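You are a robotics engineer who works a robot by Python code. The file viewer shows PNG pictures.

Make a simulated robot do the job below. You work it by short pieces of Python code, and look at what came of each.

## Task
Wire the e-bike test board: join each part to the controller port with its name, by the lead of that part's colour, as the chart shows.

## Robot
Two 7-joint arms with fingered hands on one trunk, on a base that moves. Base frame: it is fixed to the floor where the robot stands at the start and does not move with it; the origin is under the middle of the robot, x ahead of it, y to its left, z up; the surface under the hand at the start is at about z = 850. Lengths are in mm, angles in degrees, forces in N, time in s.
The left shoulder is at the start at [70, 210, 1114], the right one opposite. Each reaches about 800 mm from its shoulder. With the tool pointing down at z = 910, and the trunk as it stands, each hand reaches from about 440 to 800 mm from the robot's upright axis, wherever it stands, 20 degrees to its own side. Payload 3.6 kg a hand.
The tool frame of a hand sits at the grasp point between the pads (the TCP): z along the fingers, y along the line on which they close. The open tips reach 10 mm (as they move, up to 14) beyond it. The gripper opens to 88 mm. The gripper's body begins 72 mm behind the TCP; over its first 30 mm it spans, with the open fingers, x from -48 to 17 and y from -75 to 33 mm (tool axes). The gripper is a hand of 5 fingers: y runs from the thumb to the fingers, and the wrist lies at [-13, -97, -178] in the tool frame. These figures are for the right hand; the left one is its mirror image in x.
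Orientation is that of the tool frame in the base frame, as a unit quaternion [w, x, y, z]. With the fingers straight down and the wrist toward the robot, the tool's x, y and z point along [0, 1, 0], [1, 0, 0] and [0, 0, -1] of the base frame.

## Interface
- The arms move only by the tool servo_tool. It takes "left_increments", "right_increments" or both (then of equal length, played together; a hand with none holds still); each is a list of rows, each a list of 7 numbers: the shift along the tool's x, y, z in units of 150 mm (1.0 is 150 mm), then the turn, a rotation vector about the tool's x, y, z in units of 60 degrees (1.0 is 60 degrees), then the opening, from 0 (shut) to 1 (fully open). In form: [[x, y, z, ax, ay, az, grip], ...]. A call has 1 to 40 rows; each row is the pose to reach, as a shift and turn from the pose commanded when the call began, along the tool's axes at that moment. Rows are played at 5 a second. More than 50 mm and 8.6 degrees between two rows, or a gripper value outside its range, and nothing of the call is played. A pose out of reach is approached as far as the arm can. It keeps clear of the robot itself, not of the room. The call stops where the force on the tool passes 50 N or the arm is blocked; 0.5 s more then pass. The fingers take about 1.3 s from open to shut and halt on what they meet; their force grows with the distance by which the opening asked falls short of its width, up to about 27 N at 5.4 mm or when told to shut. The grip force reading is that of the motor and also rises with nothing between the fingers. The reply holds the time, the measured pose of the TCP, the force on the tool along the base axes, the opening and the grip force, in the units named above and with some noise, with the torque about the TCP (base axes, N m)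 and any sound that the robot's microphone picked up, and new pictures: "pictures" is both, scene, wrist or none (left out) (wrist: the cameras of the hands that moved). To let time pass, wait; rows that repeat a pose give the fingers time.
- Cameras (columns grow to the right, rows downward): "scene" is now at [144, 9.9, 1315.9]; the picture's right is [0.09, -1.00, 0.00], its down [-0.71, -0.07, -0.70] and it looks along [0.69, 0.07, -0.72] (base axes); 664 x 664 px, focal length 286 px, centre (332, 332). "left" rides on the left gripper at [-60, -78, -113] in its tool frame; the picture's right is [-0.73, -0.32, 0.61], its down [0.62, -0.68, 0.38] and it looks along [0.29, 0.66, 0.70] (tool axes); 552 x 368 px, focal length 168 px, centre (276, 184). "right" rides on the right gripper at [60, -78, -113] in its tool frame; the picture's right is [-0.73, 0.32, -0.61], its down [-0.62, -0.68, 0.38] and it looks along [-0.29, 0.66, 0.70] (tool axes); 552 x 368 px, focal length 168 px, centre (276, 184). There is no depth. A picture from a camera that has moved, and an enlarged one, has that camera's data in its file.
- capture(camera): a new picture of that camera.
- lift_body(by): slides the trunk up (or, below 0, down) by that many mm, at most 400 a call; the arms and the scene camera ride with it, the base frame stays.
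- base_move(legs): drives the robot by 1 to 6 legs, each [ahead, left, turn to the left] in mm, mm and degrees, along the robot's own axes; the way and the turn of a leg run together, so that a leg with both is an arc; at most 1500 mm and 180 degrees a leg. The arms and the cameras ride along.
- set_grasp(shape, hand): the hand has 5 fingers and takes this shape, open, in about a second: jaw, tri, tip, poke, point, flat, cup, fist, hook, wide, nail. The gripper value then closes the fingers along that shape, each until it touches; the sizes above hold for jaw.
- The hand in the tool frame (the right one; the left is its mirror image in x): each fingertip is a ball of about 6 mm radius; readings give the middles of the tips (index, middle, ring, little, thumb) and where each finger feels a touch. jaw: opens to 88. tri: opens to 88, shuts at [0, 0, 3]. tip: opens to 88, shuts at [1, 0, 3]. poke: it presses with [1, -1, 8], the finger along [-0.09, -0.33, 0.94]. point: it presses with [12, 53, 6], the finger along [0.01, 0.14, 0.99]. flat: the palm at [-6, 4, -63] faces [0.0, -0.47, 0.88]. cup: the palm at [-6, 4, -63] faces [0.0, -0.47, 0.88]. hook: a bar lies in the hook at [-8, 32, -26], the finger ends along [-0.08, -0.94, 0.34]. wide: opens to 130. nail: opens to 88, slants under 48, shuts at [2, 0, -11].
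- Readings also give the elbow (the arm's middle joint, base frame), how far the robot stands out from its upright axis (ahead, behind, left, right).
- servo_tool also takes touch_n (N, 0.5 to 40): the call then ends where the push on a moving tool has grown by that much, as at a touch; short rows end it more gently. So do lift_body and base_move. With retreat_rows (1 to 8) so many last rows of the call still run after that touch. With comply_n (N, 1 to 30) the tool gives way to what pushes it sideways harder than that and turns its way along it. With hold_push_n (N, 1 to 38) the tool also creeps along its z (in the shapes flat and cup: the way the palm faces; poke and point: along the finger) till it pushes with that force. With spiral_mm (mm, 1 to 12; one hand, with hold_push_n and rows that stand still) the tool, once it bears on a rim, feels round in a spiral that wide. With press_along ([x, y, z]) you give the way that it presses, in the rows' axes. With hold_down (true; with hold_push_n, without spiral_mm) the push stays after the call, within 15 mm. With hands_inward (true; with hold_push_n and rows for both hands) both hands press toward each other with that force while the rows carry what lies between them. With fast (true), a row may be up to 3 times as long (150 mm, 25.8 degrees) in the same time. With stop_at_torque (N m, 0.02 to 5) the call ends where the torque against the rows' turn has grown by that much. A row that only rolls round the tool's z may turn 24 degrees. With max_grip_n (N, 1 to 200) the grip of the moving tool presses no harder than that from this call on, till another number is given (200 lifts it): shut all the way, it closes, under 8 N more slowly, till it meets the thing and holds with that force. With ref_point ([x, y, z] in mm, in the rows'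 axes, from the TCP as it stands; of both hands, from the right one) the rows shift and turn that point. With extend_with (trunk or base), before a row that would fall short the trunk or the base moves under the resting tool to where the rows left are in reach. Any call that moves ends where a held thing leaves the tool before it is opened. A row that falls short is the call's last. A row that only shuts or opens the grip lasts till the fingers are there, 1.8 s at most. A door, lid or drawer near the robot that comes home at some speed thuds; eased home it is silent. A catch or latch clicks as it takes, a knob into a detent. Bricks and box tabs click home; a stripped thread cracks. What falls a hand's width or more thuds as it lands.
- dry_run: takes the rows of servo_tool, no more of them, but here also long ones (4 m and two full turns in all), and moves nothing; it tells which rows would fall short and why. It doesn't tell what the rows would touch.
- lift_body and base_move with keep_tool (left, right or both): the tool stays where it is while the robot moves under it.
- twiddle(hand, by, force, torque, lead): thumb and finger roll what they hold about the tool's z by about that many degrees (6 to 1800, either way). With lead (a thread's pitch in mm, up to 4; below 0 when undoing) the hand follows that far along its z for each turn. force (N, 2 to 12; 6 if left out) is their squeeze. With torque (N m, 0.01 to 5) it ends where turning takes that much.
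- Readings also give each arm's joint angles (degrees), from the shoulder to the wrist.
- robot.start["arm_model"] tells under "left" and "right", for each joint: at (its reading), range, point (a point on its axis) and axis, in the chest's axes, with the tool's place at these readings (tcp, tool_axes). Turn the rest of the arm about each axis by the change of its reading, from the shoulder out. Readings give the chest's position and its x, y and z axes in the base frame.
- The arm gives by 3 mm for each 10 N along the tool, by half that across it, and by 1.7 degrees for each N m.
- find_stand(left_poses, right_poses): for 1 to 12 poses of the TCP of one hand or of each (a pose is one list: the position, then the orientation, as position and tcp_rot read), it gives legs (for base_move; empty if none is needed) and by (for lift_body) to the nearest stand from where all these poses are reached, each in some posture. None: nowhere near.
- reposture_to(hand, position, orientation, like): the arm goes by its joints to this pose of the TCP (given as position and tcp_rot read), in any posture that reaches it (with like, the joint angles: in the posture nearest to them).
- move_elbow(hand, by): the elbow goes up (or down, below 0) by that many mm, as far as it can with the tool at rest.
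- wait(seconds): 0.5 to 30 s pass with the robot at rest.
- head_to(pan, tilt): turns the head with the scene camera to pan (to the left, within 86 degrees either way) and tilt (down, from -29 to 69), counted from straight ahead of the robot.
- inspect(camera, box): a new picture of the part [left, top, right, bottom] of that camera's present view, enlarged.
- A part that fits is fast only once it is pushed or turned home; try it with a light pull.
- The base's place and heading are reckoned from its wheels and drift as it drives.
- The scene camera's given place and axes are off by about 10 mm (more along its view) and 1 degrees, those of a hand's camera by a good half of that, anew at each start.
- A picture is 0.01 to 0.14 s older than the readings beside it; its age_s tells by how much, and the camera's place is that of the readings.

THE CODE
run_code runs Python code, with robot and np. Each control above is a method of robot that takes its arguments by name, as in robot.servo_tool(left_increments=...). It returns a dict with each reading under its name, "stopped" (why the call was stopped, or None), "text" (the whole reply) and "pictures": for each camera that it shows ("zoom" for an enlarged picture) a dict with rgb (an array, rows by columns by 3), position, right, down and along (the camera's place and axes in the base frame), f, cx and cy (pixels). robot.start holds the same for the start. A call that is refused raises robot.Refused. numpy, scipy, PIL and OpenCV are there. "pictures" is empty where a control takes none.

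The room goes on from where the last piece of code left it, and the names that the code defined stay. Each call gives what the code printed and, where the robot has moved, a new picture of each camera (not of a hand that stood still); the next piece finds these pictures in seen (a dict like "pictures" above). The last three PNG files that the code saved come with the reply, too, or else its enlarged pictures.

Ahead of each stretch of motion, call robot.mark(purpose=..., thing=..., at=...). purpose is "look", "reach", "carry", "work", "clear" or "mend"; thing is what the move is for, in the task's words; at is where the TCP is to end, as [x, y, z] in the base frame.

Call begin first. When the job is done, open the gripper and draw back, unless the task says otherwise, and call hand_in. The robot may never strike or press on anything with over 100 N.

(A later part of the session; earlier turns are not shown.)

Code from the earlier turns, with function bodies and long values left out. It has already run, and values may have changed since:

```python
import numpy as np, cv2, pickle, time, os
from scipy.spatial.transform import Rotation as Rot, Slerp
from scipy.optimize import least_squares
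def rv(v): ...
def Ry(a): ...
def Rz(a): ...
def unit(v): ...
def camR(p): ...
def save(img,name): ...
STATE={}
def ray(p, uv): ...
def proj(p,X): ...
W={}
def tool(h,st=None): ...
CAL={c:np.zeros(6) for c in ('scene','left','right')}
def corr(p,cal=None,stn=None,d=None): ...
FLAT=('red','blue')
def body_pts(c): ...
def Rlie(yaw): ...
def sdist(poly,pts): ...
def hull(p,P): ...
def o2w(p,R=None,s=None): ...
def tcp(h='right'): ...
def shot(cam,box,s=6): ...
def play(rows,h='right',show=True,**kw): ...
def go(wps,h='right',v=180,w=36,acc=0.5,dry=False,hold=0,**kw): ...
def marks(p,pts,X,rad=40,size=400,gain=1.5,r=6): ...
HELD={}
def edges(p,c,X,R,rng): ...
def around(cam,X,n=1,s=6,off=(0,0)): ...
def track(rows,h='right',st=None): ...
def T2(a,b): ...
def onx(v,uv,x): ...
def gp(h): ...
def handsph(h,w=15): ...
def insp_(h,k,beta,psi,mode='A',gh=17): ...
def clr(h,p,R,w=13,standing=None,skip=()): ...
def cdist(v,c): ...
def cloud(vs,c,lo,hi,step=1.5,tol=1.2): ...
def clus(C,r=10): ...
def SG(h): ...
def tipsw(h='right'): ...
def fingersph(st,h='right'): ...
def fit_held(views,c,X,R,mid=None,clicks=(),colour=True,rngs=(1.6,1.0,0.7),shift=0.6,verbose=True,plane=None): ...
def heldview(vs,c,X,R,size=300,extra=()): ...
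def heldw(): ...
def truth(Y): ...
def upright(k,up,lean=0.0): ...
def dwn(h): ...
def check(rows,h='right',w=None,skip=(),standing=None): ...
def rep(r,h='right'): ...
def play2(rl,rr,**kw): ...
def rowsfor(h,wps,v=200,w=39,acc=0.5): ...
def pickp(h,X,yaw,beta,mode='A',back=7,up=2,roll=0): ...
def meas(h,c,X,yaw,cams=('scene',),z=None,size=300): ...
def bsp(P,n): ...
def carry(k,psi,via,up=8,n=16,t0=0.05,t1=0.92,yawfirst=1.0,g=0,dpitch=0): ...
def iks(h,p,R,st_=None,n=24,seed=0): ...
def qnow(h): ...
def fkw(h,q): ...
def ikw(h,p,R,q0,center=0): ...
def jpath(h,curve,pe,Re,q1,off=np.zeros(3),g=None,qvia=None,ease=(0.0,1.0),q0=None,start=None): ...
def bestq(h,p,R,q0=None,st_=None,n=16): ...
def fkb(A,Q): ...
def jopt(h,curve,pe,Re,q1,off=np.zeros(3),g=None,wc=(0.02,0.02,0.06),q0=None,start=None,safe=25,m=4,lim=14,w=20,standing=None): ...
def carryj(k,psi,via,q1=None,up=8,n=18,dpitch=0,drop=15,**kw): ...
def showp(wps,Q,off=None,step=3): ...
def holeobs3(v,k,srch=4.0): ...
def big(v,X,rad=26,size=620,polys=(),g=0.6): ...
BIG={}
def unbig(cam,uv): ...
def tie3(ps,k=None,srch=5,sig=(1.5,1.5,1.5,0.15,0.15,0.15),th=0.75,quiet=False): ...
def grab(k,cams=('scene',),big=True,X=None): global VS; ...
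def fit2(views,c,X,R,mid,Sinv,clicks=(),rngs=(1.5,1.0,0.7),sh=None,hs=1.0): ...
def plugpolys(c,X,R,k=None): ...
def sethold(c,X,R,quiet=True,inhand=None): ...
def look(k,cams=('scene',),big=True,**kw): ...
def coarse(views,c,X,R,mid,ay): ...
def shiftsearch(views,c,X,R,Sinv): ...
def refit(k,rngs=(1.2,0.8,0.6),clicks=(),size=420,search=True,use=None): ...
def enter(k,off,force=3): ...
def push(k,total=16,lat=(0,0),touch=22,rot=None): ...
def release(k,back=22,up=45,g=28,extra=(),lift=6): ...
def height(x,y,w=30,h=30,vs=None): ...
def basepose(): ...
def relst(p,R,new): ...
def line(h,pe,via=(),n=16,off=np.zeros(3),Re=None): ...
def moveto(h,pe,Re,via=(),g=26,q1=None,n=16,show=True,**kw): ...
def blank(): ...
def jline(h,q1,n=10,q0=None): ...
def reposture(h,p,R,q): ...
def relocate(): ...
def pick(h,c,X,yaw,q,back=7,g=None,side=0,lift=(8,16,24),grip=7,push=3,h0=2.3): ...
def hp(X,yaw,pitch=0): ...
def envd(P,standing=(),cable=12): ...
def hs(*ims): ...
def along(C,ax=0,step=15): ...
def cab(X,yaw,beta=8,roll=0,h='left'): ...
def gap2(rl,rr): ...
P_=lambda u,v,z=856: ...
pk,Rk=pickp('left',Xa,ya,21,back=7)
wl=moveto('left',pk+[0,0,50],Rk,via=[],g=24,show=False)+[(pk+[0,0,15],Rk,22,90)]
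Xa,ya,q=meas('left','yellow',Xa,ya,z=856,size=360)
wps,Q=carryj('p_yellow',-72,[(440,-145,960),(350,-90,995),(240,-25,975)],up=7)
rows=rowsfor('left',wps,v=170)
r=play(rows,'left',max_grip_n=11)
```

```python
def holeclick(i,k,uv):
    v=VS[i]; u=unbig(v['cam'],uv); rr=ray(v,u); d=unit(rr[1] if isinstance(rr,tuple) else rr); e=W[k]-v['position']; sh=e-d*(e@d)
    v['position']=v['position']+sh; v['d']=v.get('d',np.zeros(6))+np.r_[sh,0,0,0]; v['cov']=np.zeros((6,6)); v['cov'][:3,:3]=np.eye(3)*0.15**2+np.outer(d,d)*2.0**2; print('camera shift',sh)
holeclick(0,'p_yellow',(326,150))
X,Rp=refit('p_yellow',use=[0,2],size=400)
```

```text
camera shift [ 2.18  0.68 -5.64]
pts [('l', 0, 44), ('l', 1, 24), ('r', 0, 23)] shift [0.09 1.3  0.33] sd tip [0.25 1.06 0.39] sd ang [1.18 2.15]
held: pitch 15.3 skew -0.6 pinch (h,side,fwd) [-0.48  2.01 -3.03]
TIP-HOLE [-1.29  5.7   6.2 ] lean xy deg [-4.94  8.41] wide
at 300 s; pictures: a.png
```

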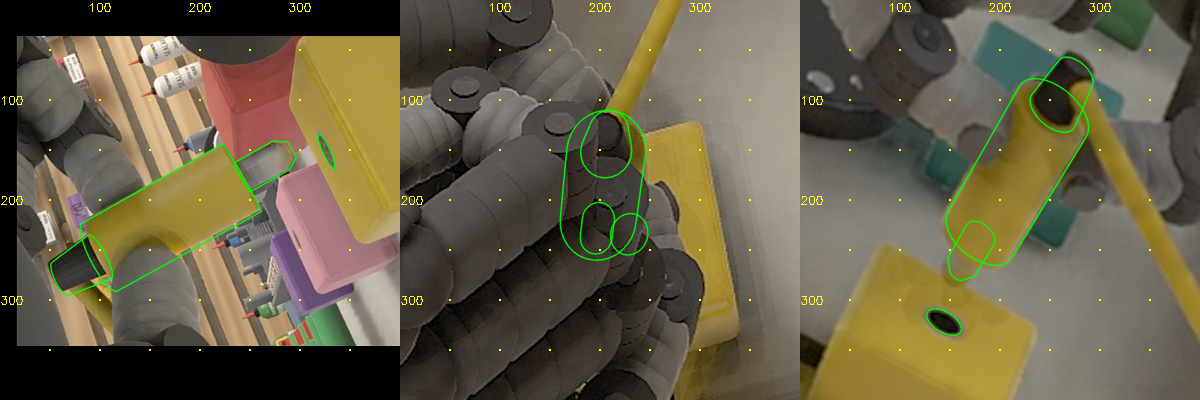

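```python
lib24='''
def fit2(views,c,X,R,mid,Sinv,clicks=(),rngs=(1.5,1.0,0.7),sh=None,hs=0.8):
    """own camera first; sh = shift from the own camera's frame to the other cameras' frame"""
    b,pn=body_pts(c); X=np.array(X,float); X00,R00=X.copy(),R.copy(); sh=np.zeros(3) if sh is None else sh; own=HELD['h']; nv=len(views); eo=np.zeros(nv)
    T_=tipsw(own); ln=truth(T_[0])[0]-truth(T_[1])[0]; ty=tcp(own)[1][:,1]; ln=unit(0.6*unit(ln)+0.4*ty)
    rob=lambda d,s:np.sign(d)*s*np.sqrt(np.log1p((d/s)**2))
    for n_,stage in enumerate(([rngs[0]] if clicks else [])+list(rngs)):
        R0=R; O=[]
        for iv,p in enumerate(views[:1] if clicks and n_==0 else views):
            e,k=edges(p,c,X+(sh if p['cam']!=own else 0),R,stage); tot=sum(len(x[0]) for x in e); O+=[(p,i,pts,w*min(1,np.sqrt(40/max(tot,1))),k,iv) for i,(pts,w) in enumerate(e) if len(pts)>2]
        def res(x,sc):
            R=R0@rv(np.radians(x[3:6])); out=[]
            for p,part,pts,w,k,iv in O: out.append(rob(sdist(hull(p,(b,pn)[part]@R.T+x[:3]+(x[6:9] if p['cam']!=own else 0)),pts)/k-x[9+iv],sc)*w/0.4)
            for cam,uv,zz in clicks:
                p=[v for v in views if v['cam']==cam][0]; Y=x[:3]+R[:,2]*zz+(x[6:9] if cam!=own else 0); out.append((proj(p,Y)-uv)/p['f']*((Y-p['position'])@p['along'])/0.2)
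            out+=[(x[:3]-X00)/5,Rot.from_matrix(R00.T@R).as_rotvec(degrees=True)/np.array([8,12,4 if c in FLAT else 1]),Sinv@x[6:9],x[9:]/0.25,(((mid-x[:3])@R)[:2]-[HELD.get('h0',2.2),0])/np.array([hs,0.5]),[R[:,2]@ln/0.035]]
            return np.concatenate(out)
        s=least_squares(res,np.r_[X,0,0,0,sh,eo],args=(stage*0.3,),max_nfev=25); x=s.x; X=x[:3]; R=R0@rv(np.radians(x[3:6])); sh=x[6:9]; eo=x[9:]
    Jt=np.zeros((3,9+nv)); Jt[:,:3]=np.eye(3); Jt[:,6:9]=np.eye(3); Jt[:,3]=-R[:,1]*23.6*np.pi/180; Jt[:,4]=R[:,0]*23.6*np.pi/180; Cv=np.linalg.inv(s.jac.T@s.jac)
    print('pts',[(o[0]['cam'][0],o[1],len(o[2])) for o in O],'shift',sh,'sd tip',np.sqrt(np.diag(Jt@Cv@Jt.T)),'sd ang',np.sqrt(np.diag(Cv))[3:5])
    return X,R,sh
'''
open('lib24.py','w').write(lib24); exec(lib24)
X,Rp=refit('p_yellow',use=[0,2],size=300)
save(hs(big(VS[2],W['p_yellow']+[0,0,22],rad=30,size=620,g=0.8),big(VS[1],W['p_yellow']+[0,0,36],rad=22,size=500)),'b')
```

```text
pts [('l', 0, 44), ('l', 1, 19), ('r', 0, 25), ('r', 1, 4)] shift [0.14 1.53 0.38] sd tip [0.2  0.74 0.35] sd ang [0.85 1.6 ]
held: pitch 16.2 skew 0.4 pinch (h,side,fwd) [-0.65  1.8  -3.3 ]
TIP-HOLE [-1.44  5.68  5.99] lean xy deg [-5.64  7.31] wide
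at 300 s; pictures: a.png, b.png
```

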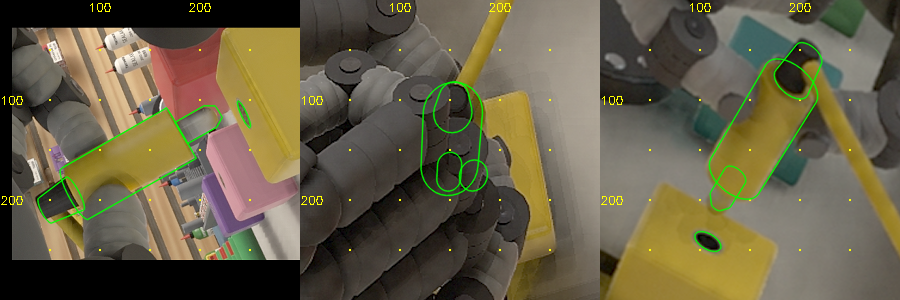

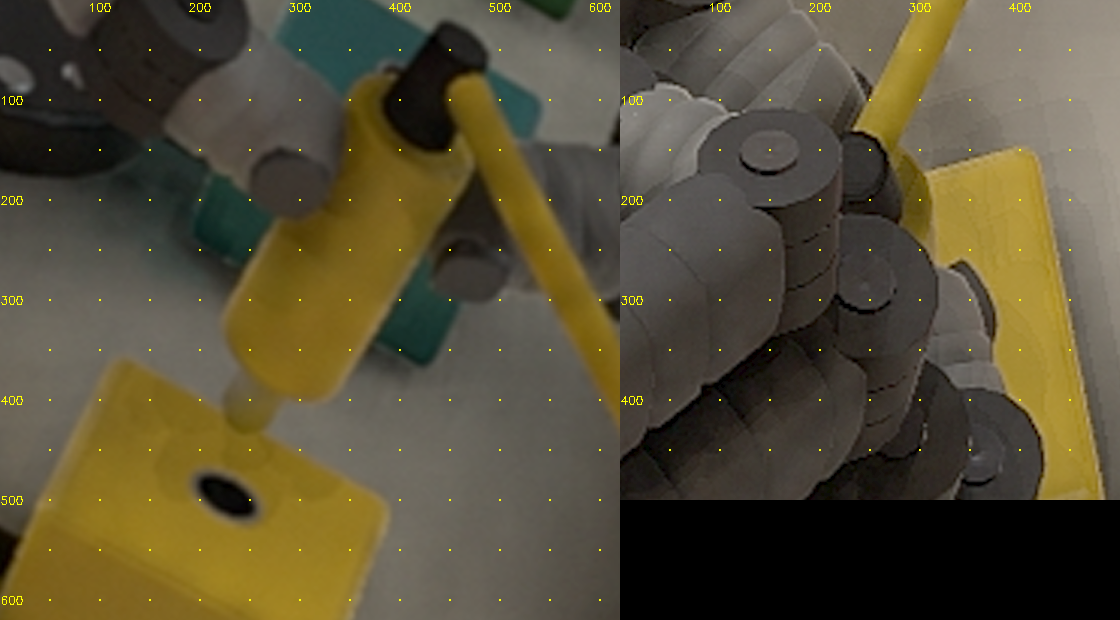

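```python
X,Rp=refit('p_yellow',size=400,clicks=[('right',(243,426),23.6),('right',(461,39),-22),('scene',(236,165),-22)])
```

```text
pts [('l', 0, 41), ('l', 1, 20), ('s', 0, 3), ('r', 0, 14), ('r', 1, 3)] shift [-0.2  -0.47  0.32] sd tip [0.13 0.43 0.18] sd ang [0.3  0.51]
held: pitch 21.7 skew 1.1 pinch (h,side,fwd) [-0.65  2.   -1.82]
TIP-HOLE [-1.38  1.03  7.13] lean xy deg [-4.65  1.85] wide
at 300 s; pictures: a.png
```

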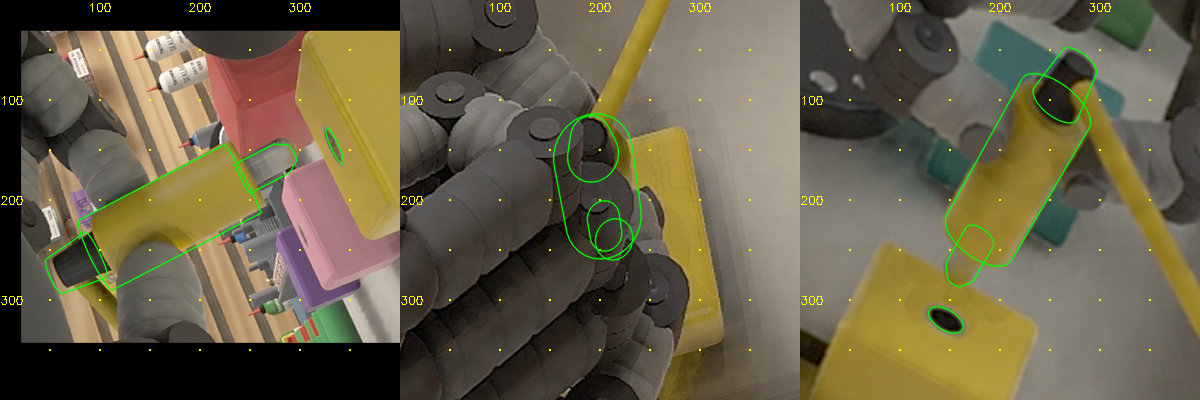

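```python
v=VS[0]; T_=np.array([truth(x)[0] for x in tipsw('left')]); p,Rt=tcp('left')
raw=robot.capture(camera='left')['pictures']['left']; po,Ro=tool('left'); print(Ro.T@(raw['position']-po),Rot.from_matrix(Ro.T@camR(raw)).as_rotvec(degrees=True))
z=around('left',X,1,6); z5=around('left',X,1,5); T0=tipsw('left')
save(hs(marks(v,list(T_),X,rad=34,size=400),marks(corr(z),list(T0),X,rad=34,size=400),marks(corr(z5),list(T0),X,rad=34,size=400)),'a'); print(v['d'],CAL['left'])
```

```text
[ -58.52  -74.91 -114.23] [ -39.68  -45.55 -136.13]
[ 2.18  0.68 -5.64  0.    0.    0.  ] [-4.51 -0.74 11.19 -0.06  0.2   0.58]
at 300 s; pictures: a.png
```

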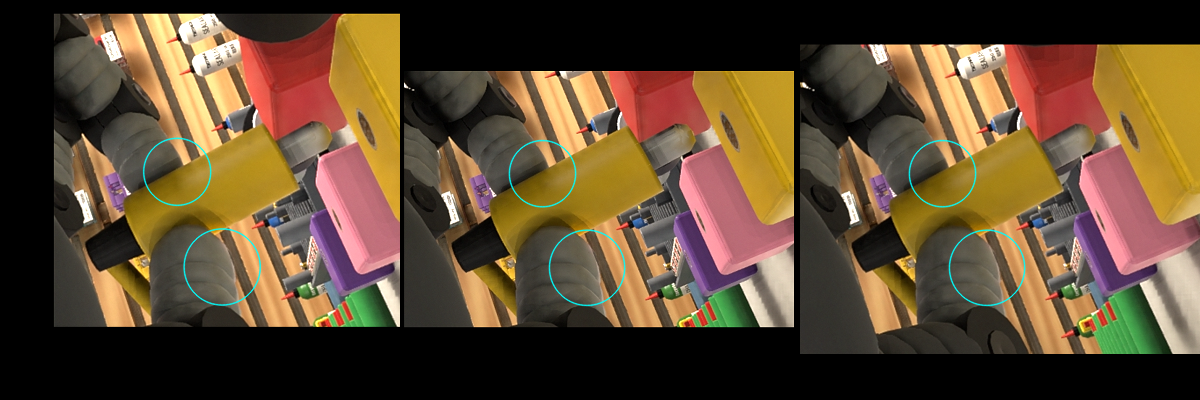

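```python
lib25='''
NOM={'left':np.array([-60,-78,-113.]),'right':np.array([60,-78,-113.])}
MOFF={'left':np.array([-2.7,-1.35,12.0]),'right':CAL['right'][:3].copy()}
def truth(Y):
    v=VS[0]; h=v['cam']; p,Rt=o2w(*tool(h,v['state'])); Q=rv(np.radians(v.get('d',np.zeros(6))[3:]))
    return v['position']-camR(v)@MOFF[h]+Q@(Y-p-Rt@NOM[h]),Q
'''
open('lib25.py','w').write(lib25); exec(lib25)
ck=[('right',proj(VS[2],X+23.6*Rp[:,2]),23.6),('right',proj(VS[2],X-22*Rp[:,2]),-22),('scene',proj(VS[1],X-22*Rp[:,2]),-22)]
for c_ in ('right','scene'): BIG[c_]=np.array([[1,0,0],[0,1,0.]])
X,Rp=refit('p_yellow',size=300,clicks=ck)
CAL['left'][:3]=[-2.5,-1.4,11.5]
pt,Rt=upright('p_yellow',2.5); print(clr('left',pt-[0,0,15],Rt))
r=go([(pt,Rt,0)],'left',v=60,w=25,acc=0.2,max_grip_n=11); print(r['left_fingertips'][0],r['left_fingertips'][4])
X,Rp=look('p_yellow',('right','scene'),use=[0,1],size=400)
```

```text
pts [('l', 0, 42), ('l', 1, 26), ('s', 0, 5), ('r', 0, 17), ('r', 1, 6)] shift [0.47 1.15 0.56] sd tip [0.12 0.39 0.17] sd ang [0.29 0.48]
held: pitch 21.2 skew 1.2 pinch (h,side,fwd) [ 1.86  0.23 -5.99]
TIP-HOLE [-1.5   1.51  6.93] lean xy deg [-4.86  2.28] wide 
[(5.1, 'throttle', 5), (9.5, 'ctrl', 69)]
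t 301.0 stop  | p [197.1 -25.  917. ] F [-0.2, 0.3, 0.0] w 7.7 g 5.2 q [67, 62, -114, 133, -30, 18, -5]
   > left_touch: [[-2.5, 5.1, -9.6], -, -, -, [-2.6, -8.2, -12.1]]
[-2.5, 7.9, -9.9] [-4.1, -13.4, -11.8]
left tie [ 1.57  2.38 -1.86 -0.03 -0.01 -0.04] n 3 hole bad {}
right tie [ 0.78  0.27  0.74  0.01 -0.02 -0.1 ] n 16 hole bad {}
scene tie [ 0.23 -0.11 -0.38  0.01  0.02  0.02] n 16  bad {}
pts [('l', 0, 46), ('l', 1, 26), ('r', 0, 18), ('r', 1, 9)] shift [-0.18 -0.62 -0.03] sd tip [0.16 0.77 0.3 ] sd ang [0.84 1.43]
held: pitch 21.1 skew 2.3 pinch (h,side,fwd) [ 2.27  0.22 -7.5 ]
TIP-HOLE [-1.42  1.18  2.58] lean xy deg [-1.23 -0.16] wide
at 301 s; pictures: scene, left, a.png
```

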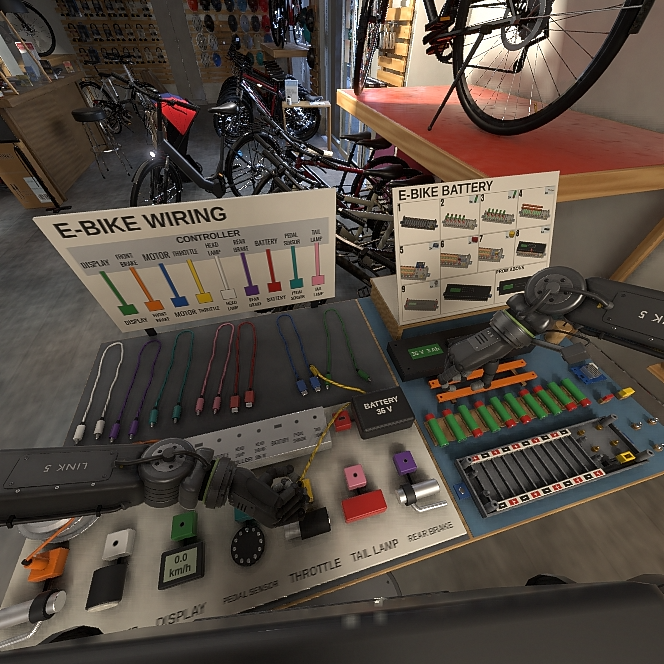

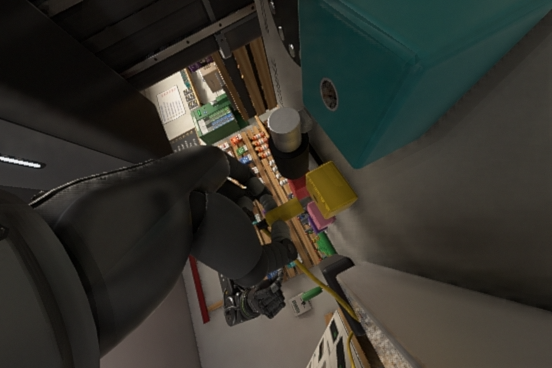

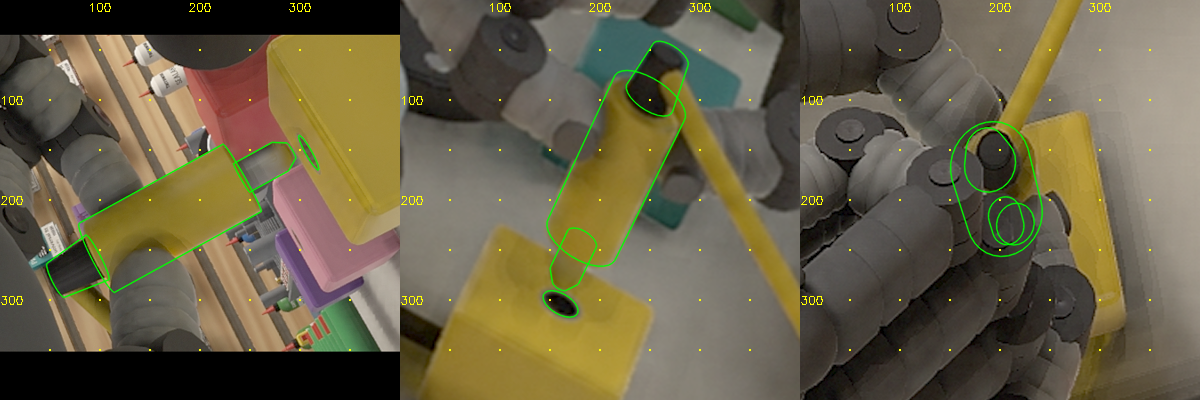

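```python
import inspect as _i, glob
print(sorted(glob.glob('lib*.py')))
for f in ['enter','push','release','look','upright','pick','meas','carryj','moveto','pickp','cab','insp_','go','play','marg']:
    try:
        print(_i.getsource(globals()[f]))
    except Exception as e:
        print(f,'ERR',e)
blank()
```

```text
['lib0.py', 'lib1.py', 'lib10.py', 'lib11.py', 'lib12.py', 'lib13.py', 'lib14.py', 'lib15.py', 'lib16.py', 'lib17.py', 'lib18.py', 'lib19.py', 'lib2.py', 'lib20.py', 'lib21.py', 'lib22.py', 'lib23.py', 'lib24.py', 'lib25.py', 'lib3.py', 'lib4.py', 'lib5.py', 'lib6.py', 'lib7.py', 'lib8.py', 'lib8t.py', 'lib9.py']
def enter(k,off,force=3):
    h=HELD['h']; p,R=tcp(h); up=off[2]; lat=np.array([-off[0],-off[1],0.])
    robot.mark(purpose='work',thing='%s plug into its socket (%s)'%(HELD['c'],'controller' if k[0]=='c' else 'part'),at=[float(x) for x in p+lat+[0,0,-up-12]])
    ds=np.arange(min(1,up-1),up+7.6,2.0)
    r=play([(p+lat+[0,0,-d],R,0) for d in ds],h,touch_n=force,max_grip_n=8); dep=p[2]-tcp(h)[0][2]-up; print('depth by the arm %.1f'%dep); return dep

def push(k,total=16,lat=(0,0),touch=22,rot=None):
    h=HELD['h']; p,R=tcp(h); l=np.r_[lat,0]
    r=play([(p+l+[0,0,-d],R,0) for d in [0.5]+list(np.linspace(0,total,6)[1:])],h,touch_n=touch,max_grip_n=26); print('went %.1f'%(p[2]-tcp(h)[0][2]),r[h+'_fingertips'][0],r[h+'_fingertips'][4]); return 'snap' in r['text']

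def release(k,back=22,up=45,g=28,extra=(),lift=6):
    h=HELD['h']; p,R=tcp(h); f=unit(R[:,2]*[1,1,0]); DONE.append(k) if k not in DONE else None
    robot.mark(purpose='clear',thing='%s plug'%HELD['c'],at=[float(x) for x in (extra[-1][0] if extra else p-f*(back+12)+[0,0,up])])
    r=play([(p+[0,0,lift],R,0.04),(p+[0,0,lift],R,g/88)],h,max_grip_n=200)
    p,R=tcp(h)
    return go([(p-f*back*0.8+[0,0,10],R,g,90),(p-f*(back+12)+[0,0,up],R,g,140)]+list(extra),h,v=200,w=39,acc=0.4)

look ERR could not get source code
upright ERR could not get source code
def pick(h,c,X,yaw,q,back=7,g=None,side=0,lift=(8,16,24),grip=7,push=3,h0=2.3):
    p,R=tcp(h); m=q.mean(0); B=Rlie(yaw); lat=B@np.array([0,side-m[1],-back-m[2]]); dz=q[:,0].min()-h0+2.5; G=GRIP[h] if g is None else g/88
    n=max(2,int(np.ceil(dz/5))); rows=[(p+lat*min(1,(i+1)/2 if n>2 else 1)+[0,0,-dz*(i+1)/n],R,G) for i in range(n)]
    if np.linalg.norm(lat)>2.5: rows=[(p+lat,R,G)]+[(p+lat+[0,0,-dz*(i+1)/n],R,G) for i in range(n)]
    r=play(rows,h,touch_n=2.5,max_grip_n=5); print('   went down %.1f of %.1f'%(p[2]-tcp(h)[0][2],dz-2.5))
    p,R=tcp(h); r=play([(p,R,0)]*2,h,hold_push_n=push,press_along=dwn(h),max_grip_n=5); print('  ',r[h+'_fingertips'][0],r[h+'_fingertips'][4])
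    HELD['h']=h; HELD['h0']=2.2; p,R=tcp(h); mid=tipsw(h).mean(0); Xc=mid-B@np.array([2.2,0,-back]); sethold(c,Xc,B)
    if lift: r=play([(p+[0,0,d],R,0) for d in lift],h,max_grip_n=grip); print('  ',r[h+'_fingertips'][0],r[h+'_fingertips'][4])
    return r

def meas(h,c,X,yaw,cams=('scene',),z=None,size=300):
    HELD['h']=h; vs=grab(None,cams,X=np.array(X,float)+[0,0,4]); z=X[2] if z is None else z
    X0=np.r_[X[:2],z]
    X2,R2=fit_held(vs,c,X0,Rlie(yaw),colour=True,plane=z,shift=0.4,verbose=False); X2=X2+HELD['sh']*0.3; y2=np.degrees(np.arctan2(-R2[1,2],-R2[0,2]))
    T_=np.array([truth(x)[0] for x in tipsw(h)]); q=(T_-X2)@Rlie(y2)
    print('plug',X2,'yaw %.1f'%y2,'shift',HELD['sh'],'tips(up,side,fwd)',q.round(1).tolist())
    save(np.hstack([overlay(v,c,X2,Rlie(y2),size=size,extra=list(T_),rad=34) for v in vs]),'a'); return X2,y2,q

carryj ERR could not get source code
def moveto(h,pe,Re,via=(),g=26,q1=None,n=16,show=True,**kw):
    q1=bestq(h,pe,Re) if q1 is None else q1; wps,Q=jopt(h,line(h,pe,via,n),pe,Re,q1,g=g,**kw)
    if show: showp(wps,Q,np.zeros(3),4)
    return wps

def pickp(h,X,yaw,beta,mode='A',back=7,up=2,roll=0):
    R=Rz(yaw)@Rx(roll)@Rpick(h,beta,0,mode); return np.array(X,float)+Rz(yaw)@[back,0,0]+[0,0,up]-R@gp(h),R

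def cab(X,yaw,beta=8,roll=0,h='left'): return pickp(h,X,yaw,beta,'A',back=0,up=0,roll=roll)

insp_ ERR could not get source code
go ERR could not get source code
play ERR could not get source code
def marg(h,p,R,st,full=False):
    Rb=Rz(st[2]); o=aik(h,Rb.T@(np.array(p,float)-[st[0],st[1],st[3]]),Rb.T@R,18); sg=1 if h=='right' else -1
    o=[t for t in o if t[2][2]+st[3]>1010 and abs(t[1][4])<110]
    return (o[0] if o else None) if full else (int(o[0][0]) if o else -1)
at 301 s; pictures: a.png
```

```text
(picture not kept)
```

```python
import re
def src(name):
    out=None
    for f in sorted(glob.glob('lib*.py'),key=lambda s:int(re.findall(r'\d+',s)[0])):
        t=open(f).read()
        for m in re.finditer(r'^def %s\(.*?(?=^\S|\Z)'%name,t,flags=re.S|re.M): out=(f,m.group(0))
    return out
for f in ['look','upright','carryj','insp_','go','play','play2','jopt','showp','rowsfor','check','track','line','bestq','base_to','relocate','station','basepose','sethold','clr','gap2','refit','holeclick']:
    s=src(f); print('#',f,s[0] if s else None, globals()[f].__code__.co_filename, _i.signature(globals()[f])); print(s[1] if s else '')
blank()
```

```text
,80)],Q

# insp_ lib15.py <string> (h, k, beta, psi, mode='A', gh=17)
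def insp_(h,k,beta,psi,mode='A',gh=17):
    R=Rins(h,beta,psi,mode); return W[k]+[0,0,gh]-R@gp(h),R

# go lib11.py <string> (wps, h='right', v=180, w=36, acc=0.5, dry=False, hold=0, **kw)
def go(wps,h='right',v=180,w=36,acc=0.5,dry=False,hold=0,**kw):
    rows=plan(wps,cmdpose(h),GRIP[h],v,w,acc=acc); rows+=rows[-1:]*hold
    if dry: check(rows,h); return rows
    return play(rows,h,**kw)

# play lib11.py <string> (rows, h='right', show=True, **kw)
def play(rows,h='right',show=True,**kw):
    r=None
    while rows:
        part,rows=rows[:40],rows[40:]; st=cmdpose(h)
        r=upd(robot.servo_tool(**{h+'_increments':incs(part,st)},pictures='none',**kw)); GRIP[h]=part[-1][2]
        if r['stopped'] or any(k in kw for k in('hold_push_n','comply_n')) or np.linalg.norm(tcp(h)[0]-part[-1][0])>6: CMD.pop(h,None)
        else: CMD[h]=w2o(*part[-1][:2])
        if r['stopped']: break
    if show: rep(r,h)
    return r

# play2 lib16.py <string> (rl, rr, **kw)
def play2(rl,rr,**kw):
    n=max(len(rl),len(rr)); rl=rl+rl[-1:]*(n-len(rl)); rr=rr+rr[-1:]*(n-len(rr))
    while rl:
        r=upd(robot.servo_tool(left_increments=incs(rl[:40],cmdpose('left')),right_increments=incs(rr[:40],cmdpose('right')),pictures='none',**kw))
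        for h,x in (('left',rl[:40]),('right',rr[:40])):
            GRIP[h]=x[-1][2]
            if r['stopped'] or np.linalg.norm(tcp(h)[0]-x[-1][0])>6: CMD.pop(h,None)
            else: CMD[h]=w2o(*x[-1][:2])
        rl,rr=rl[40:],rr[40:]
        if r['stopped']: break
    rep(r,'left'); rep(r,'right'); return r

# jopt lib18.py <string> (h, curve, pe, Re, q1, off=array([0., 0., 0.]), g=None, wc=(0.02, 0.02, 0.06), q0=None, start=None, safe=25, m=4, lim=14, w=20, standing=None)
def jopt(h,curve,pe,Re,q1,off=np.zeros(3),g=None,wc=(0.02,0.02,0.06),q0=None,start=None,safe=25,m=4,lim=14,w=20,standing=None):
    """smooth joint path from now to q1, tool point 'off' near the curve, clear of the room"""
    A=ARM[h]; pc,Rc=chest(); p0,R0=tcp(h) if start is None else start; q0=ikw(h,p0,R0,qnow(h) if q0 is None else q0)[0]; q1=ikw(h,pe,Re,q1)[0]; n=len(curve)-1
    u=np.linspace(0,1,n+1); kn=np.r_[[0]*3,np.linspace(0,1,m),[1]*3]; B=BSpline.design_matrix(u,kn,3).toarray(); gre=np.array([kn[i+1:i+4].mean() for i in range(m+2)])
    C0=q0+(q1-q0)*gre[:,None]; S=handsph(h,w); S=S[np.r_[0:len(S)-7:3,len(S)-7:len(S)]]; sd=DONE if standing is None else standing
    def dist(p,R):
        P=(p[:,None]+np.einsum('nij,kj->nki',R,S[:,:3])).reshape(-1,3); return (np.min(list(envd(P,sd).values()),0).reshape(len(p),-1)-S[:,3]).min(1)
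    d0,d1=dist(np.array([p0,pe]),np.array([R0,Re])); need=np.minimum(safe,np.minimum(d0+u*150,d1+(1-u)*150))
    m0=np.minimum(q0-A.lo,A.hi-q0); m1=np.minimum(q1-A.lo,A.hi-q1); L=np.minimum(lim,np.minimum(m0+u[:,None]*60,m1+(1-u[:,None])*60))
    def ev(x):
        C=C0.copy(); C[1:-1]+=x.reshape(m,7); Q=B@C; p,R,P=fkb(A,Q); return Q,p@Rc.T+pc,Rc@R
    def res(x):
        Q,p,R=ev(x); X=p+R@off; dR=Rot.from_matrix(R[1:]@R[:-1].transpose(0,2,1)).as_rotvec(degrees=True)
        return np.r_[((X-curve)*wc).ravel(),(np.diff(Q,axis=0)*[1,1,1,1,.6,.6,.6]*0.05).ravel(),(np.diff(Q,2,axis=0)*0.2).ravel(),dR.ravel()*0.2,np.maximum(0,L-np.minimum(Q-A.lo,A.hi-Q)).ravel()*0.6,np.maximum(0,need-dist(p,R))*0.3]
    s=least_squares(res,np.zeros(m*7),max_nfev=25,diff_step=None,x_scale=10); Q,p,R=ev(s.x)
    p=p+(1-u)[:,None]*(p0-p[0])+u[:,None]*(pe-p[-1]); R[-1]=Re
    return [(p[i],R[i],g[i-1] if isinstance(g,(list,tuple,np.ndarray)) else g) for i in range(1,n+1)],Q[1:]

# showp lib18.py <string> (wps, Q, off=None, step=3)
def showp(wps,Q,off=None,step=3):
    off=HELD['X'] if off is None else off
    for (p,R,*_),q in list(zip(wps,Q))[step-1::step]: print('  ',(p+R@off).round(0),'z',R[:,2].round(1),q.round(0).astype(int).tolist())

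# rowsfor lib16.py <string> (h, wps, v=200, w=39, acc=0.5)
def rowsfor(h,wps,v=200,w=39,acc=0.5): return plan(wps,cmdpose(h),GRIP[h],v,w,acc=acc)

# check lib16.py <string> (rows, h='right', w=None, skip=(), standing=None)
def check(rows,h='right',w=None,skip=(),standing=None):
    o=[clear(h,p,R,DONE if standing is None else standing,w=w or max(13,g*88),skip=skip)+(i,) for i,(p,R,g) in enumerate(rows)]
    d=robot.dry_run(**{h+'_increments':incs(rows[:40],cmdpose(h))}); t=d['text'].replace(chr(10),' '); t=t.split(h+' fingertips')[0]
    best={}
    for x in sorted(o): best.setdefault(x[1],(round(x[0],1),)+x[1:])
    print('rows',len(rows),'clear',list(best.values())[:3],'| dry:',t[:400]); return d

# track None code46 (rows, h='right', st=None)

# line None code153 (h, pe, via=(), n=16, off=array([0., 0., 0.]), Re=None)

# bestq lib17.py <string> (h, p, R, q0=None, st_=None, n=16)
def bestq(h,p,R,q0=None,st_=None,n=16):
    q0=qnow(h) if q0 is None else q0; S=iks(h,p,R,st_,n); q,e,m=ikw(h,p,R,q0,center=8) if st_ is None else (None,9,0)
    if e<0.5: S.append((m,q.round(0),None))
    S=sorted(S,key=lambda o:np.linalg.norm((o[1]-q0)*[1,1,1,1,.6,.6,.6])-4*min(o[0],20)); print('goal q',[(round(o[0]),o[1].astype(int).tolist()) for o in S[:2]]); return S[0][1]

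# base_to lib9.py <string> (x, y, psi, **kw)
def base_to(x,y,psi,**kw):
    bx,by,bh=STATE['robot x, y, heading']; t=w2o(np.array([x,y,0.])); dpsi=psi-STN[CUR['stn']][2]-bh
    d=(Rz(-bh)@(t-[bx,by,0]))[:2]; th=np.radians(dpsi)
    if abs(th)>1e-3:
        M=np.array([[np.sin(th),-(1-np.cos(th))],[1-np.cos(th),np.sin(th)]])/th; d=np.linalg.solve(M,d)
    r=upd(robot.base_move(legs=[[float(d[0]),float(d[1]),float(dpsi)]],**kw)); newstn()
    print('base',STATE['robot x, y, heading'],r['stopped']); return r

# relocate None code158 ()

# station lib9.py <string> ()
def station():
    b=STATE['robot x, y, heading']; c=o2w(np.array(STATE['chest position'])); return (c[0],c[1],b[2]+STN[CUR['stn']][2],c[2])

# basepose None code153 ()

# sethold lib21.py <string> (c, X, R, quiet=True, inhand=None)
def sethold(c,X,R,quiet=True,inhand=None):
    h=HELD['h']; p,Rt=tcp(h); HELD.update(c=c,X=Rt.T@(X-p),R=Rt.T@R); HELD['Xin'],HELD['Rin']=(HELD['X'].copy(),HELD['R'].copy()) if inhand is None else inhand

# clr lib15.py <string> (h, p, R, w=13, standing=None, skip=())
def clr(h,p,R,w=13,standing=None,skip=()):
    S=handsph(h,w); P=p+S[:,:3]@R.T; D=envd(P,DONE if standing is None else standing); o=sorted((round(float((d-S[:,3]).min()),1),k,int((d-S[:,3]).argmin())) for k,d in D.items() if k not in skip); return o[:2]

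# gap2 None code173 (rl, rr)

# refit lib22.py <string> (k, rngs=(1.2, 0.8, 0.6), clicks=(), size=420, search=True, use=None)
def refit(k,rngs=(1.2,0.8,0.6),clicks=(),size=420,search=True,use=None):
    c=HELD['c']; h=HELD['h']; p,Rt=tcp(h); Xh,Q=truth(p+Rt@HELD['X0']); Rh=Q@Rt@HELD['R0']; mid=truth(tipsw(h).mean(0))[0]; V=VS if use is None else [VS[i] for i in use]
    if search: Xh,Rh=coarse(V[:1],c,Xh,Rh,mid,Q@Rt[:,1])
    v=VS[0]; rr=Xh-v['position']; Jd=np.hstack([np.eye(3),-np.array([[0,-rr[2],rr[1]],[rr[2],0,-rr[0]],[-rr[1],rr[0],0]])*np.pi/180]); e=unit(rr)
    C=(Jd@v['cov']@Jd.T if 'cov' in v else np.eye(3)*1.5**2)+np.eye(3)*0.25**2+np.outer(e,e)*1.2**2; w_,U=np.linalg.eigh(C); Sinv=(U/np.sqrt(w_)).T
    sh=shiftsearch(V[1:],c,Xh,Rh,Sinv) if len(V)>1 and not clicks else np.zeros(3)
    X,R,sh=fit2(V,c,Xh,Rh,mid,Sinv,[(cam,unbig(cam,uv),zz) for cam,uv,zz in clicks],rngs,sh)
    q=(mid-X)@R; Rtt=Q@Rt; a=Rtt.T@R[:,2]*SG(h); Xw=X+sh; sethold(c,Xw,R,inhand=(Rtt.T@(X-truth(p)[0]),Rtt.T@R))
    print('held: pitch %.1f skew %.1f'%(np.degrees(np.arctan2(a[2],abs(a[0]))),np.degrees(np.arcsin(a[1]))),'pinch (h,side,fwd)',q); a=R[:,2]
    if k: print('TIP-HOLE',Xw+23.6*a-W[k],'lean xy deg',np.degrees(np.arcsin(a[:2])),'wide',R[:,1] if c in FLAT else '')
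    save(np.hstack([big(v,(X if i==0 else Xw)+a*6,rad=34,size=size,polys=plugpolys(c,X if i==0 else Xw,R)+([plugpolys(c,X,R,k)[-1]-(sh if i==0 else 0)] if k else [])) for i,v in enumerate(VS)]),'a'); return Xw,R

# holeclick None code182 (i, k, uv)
at 301 s; pictures: a.png
```

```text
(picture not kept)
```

```python
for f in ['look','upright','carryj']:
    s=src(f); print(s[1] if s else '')
dep=enter('p_yellow',[-1.4,1.0,2.6])
if dep>2: print(push('p_yellow'))
blank()
```

```text
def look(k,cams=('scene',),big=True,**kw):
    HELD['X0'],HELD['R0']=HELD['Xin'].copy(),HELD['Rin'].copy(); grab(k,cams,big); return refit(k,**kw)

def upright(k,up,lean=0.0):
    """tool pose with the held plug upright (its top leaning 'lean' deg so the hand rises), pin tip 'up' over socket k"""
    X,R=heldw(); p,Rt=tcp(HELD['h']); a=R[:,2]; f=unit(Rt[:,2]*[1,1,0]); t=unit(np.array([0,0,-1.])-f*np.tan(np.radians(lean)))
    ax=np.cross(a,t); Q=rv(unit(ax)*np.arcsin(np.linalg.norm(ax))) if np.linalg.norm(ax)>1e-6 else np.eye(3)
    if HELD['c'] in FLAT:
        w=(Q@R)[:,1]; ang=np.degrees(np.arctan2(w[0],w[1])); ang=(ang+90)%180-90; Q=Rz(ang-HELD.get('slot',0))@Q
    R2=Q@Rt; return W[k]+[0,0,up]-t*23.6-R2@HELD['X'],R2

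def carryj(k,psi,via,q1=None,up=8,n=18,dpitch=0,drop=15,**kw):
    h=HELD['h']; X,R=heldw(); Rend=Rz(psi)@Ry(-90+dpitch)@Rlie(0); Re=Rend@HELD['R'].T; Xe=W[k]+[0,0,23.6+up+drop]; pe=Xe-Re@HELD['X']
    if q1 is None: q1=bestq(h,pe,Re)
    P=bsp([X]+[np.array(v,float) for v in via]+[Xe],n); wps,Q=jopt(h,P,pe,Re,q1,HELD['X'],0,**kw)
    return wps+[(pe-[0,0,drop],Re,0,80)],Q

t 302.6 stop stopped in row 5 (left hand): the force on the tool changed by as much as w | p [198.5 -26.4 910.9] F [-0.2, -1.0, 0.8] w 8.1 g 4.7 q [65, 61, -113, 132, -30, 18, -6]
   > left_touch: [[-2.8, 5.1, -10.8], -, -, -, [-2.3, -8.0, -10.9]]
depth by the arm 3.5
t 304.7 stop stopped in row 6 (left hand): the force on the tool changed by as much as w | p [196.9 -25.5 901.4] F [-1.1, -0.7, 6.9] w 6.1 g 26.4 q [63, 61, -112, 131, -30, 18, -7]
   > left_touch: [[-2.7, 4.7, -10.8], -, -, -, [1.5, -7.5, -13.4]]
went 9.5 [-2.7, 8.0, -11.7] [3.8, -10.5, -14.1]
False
at 305 s; pictures: scene, left, a.png
```

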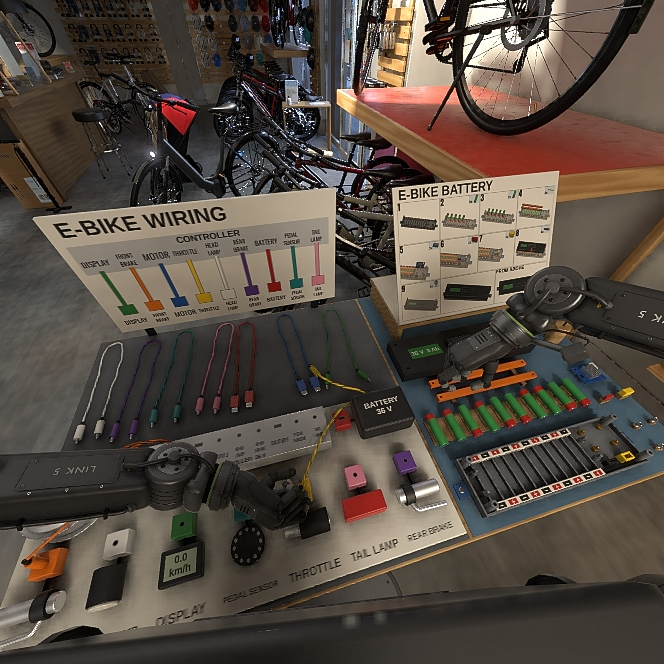

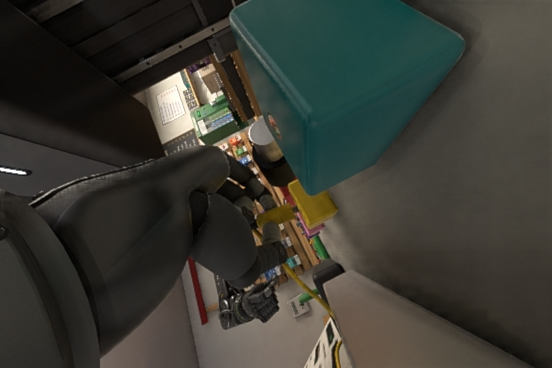

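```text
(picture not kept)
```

```python
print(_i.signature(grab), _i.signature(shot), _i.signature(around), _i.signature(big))
s=src('grab'); print(s[1] if s else None)
X,R=look('p_yellow',('scene','left','right'),use=[1,2],size=500)
print(STATE.keys())
```

```text
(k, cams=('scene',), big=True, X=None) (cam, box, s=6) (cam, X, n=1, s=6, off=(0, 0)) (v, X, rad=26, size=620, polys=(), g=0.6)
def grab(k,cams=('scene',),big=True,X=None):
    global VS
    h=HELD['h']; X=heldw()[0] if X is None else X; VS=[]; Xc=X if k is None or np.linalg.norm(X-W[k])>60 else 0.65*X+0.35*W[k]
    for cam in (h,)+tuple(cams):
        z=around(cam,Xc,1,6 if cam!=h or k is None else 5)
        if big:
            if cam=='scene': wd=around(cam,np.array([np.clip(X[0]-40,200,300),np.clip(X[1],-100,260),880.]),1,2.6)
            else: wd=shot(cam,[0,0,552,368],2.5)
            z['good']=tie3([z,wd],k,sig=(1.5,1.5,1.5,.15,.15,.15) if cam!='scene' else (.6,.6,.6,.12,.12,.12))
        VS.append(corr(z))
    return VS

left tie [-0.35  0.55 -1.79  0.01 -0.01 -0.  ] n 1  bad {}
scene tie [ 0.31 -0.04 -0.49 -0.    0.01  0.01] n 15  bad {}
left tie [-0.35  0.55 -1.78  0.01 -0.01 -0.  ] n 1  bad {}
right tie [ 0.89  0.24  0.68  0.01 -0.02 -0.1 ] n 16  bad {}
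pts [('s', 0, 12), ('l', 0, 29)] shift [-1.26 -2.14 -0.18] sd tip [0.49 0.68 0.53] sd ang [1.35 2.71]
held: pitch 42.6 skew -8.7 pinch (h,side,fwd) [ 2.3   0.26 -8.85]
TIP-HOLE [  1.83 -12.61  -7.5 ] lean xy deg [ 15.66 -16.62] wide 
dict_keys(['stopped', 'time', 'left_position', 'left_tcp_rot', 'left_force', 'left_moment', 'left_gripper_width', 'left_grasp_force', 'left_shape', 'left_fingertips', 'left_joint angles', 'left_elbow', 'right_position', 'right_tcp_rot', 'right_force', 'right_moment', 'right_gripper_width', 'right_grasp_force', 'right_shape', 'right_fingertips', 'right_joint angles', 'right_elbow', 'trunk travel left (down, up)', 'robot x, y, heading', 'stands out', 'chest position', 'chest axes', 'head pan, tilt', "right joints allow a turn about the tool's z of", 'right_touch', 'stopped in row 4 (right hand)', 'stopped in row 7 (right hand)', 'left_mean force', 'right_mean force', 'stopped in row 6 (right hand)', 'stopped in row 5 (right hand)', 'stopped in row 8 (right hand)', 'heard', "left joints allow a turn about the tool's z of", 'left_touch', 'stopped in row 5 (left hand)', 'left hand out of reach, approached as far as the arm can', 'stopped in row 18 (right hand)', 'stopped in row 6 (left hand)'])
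at 305 s; pictures: a.png
```

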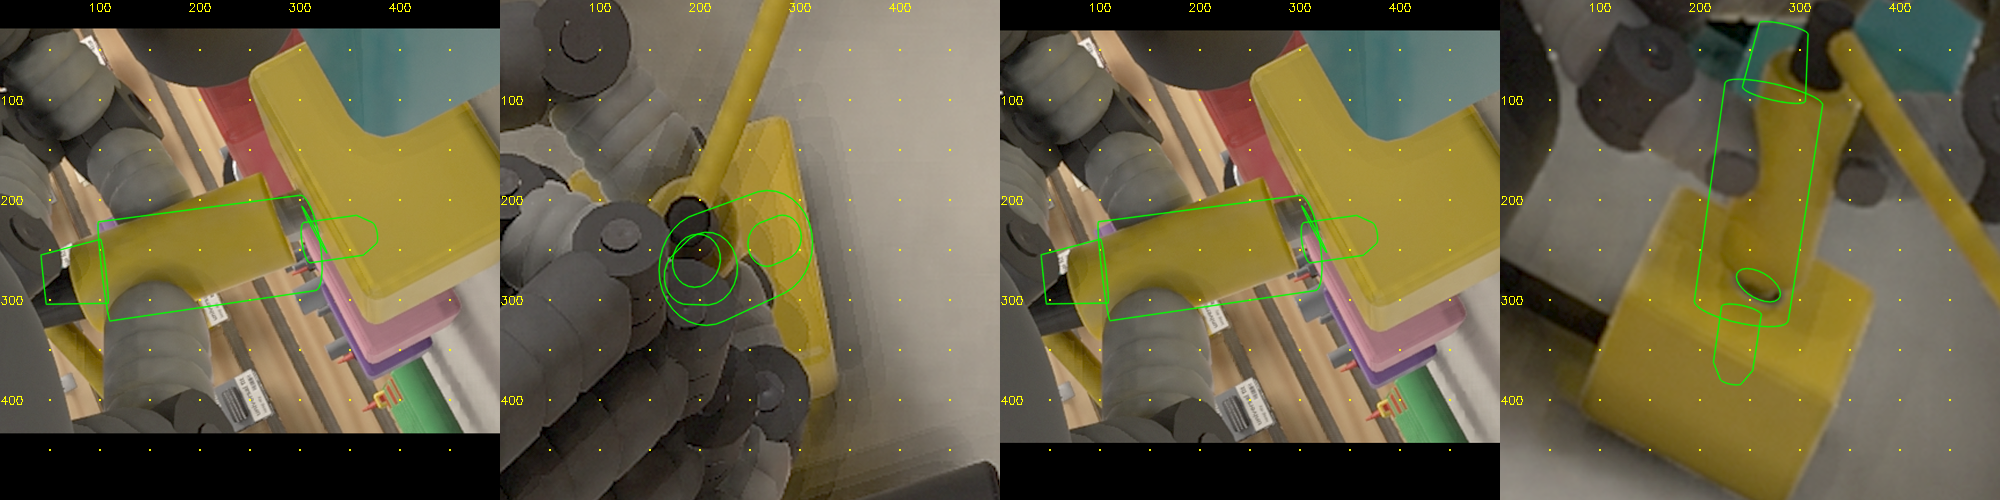

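```python
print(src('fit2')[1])
print(HELD['X0'],HELD['R0'])
HELD['Xin'],HELD['Rin']=HELD['X0'].copy(),HELD['R0'].copy()
VS[:]=[VS[0],VS[3],VS[1]]
p,R=tcp('left'); print(p,R,tipsw('left'),W['p_yellow'],STATE['left_moment'],STATE['left_force'])
save(np.hstack([big(v,W['p_yellow']+[0,0,12],rad=30,size=660) for v in VS]),'a')
```

```text
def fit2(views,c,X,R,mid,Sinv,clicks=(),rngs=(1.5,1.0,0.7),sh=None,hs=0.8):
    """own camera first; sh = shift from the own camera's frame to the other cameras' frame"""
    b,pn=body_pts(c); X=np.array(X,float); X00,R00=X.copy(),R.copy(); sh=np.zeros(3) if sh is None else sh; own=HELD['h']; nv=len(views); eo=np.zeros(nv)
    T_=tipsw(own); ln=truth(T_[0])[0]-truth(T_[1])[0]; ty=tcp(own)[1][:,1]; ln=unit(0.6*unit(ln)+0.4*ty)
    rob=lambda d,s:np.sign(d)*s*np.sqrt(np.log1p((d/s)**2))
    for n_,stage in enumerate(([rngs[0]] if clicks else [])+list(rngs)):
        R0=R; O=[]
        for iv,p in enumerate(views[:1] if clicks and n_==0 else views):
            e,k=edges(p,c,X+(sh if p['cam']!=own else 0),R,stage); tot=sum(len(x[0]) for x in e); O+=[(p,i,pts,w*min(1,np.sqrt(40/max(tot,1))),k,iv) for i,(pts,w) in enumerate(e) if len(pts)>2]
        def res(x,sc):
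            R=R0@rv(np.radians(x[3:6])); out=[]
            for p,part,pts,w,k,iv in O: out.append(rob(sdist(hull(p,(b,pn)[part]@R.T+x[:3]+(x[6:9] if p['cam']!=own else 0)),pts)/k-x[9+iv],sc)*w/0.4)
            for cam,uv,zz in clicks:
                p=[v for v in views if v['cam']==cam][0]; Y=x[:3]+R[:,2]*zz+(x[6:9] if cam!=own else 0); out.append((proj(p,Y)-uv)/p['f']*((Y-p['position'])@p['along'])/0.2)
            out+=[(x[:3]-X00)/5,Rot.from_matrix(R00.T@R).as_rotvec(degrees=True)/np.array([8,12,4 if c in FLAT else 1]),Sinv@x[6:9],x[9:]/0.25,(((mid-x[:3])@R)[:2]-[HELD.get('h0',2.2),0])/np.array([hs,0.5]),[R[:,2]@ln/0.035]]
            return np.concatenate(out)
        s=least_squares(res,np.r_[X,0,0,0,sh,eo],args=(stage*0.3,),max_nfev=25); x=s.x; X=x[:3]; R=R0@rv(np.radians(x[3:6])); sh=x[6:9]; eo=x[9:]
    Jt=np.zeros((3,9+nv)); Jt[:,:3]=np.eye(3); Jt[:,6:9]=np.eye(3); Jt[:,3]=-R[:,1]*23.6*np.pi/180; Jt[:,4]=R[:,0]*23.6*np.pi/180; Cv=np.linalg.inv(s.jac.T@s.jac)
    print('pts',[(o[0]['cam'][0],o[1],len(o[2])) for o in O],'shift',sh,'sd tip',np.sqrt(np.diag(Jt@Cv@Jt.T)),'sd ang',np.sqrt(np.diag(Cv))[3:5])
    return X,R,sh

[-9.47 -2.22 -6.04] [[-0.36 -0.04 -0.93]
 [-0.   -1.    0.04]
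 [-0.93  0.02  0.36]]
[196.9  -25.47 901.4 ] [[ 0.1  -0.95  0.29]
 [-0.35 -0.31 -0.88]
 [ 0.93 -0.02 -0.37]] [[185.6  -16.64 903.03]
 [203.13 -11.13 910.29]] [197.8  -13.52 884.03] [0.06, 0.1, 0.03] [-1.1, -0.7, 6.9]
at 305 s; pictures: a.png
```

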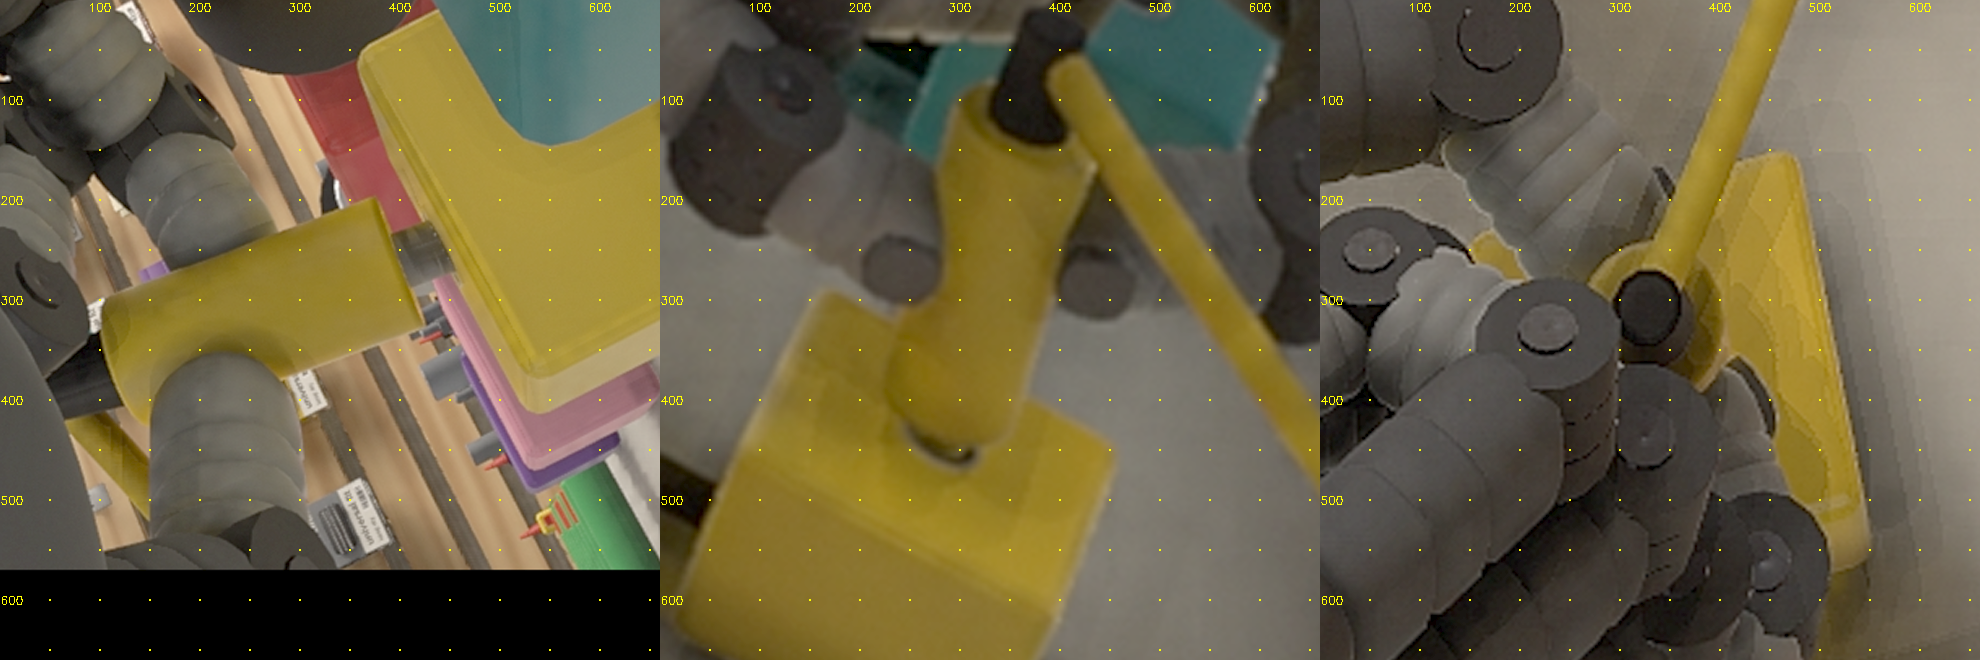

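```python
X0_=W['p_yellow']+[0,0,19.5]; sethold('yellow',X0_,Rz(-72)@Ry(-90)@Rlie(0))
HELD['X0'],HELD['R0']=HELD['X'].copy(),HELD['R'].copy()
print(heldw())
X,R=refit('p_yellow',use=[0,1],size=660)
```

```text
(array([197.8 , -13.52, 903.53]), array([[-0.31,  0.95, -0.  ],
       [ 0.95,  0.31,  0.  ],
       [ 0.  , -0.  , -1.  ]]))
pts [('l', 0, 40), ('l', 1, 10), ('r', 0, 13)] shift [1.19 0.87 0.05] sd tip [0.31 1.26 0.48] sd ang [1.55 2.82]
held: pitch 19.0 skew -9.1 pinch (h,side,fwd) [ 2.29  0.07 -4.27]
TIP-HOLE [ 0.12  2.28 -5.73] lean xy deg [8.92 5.44] wide
at 305 s; pictures: a.png
```

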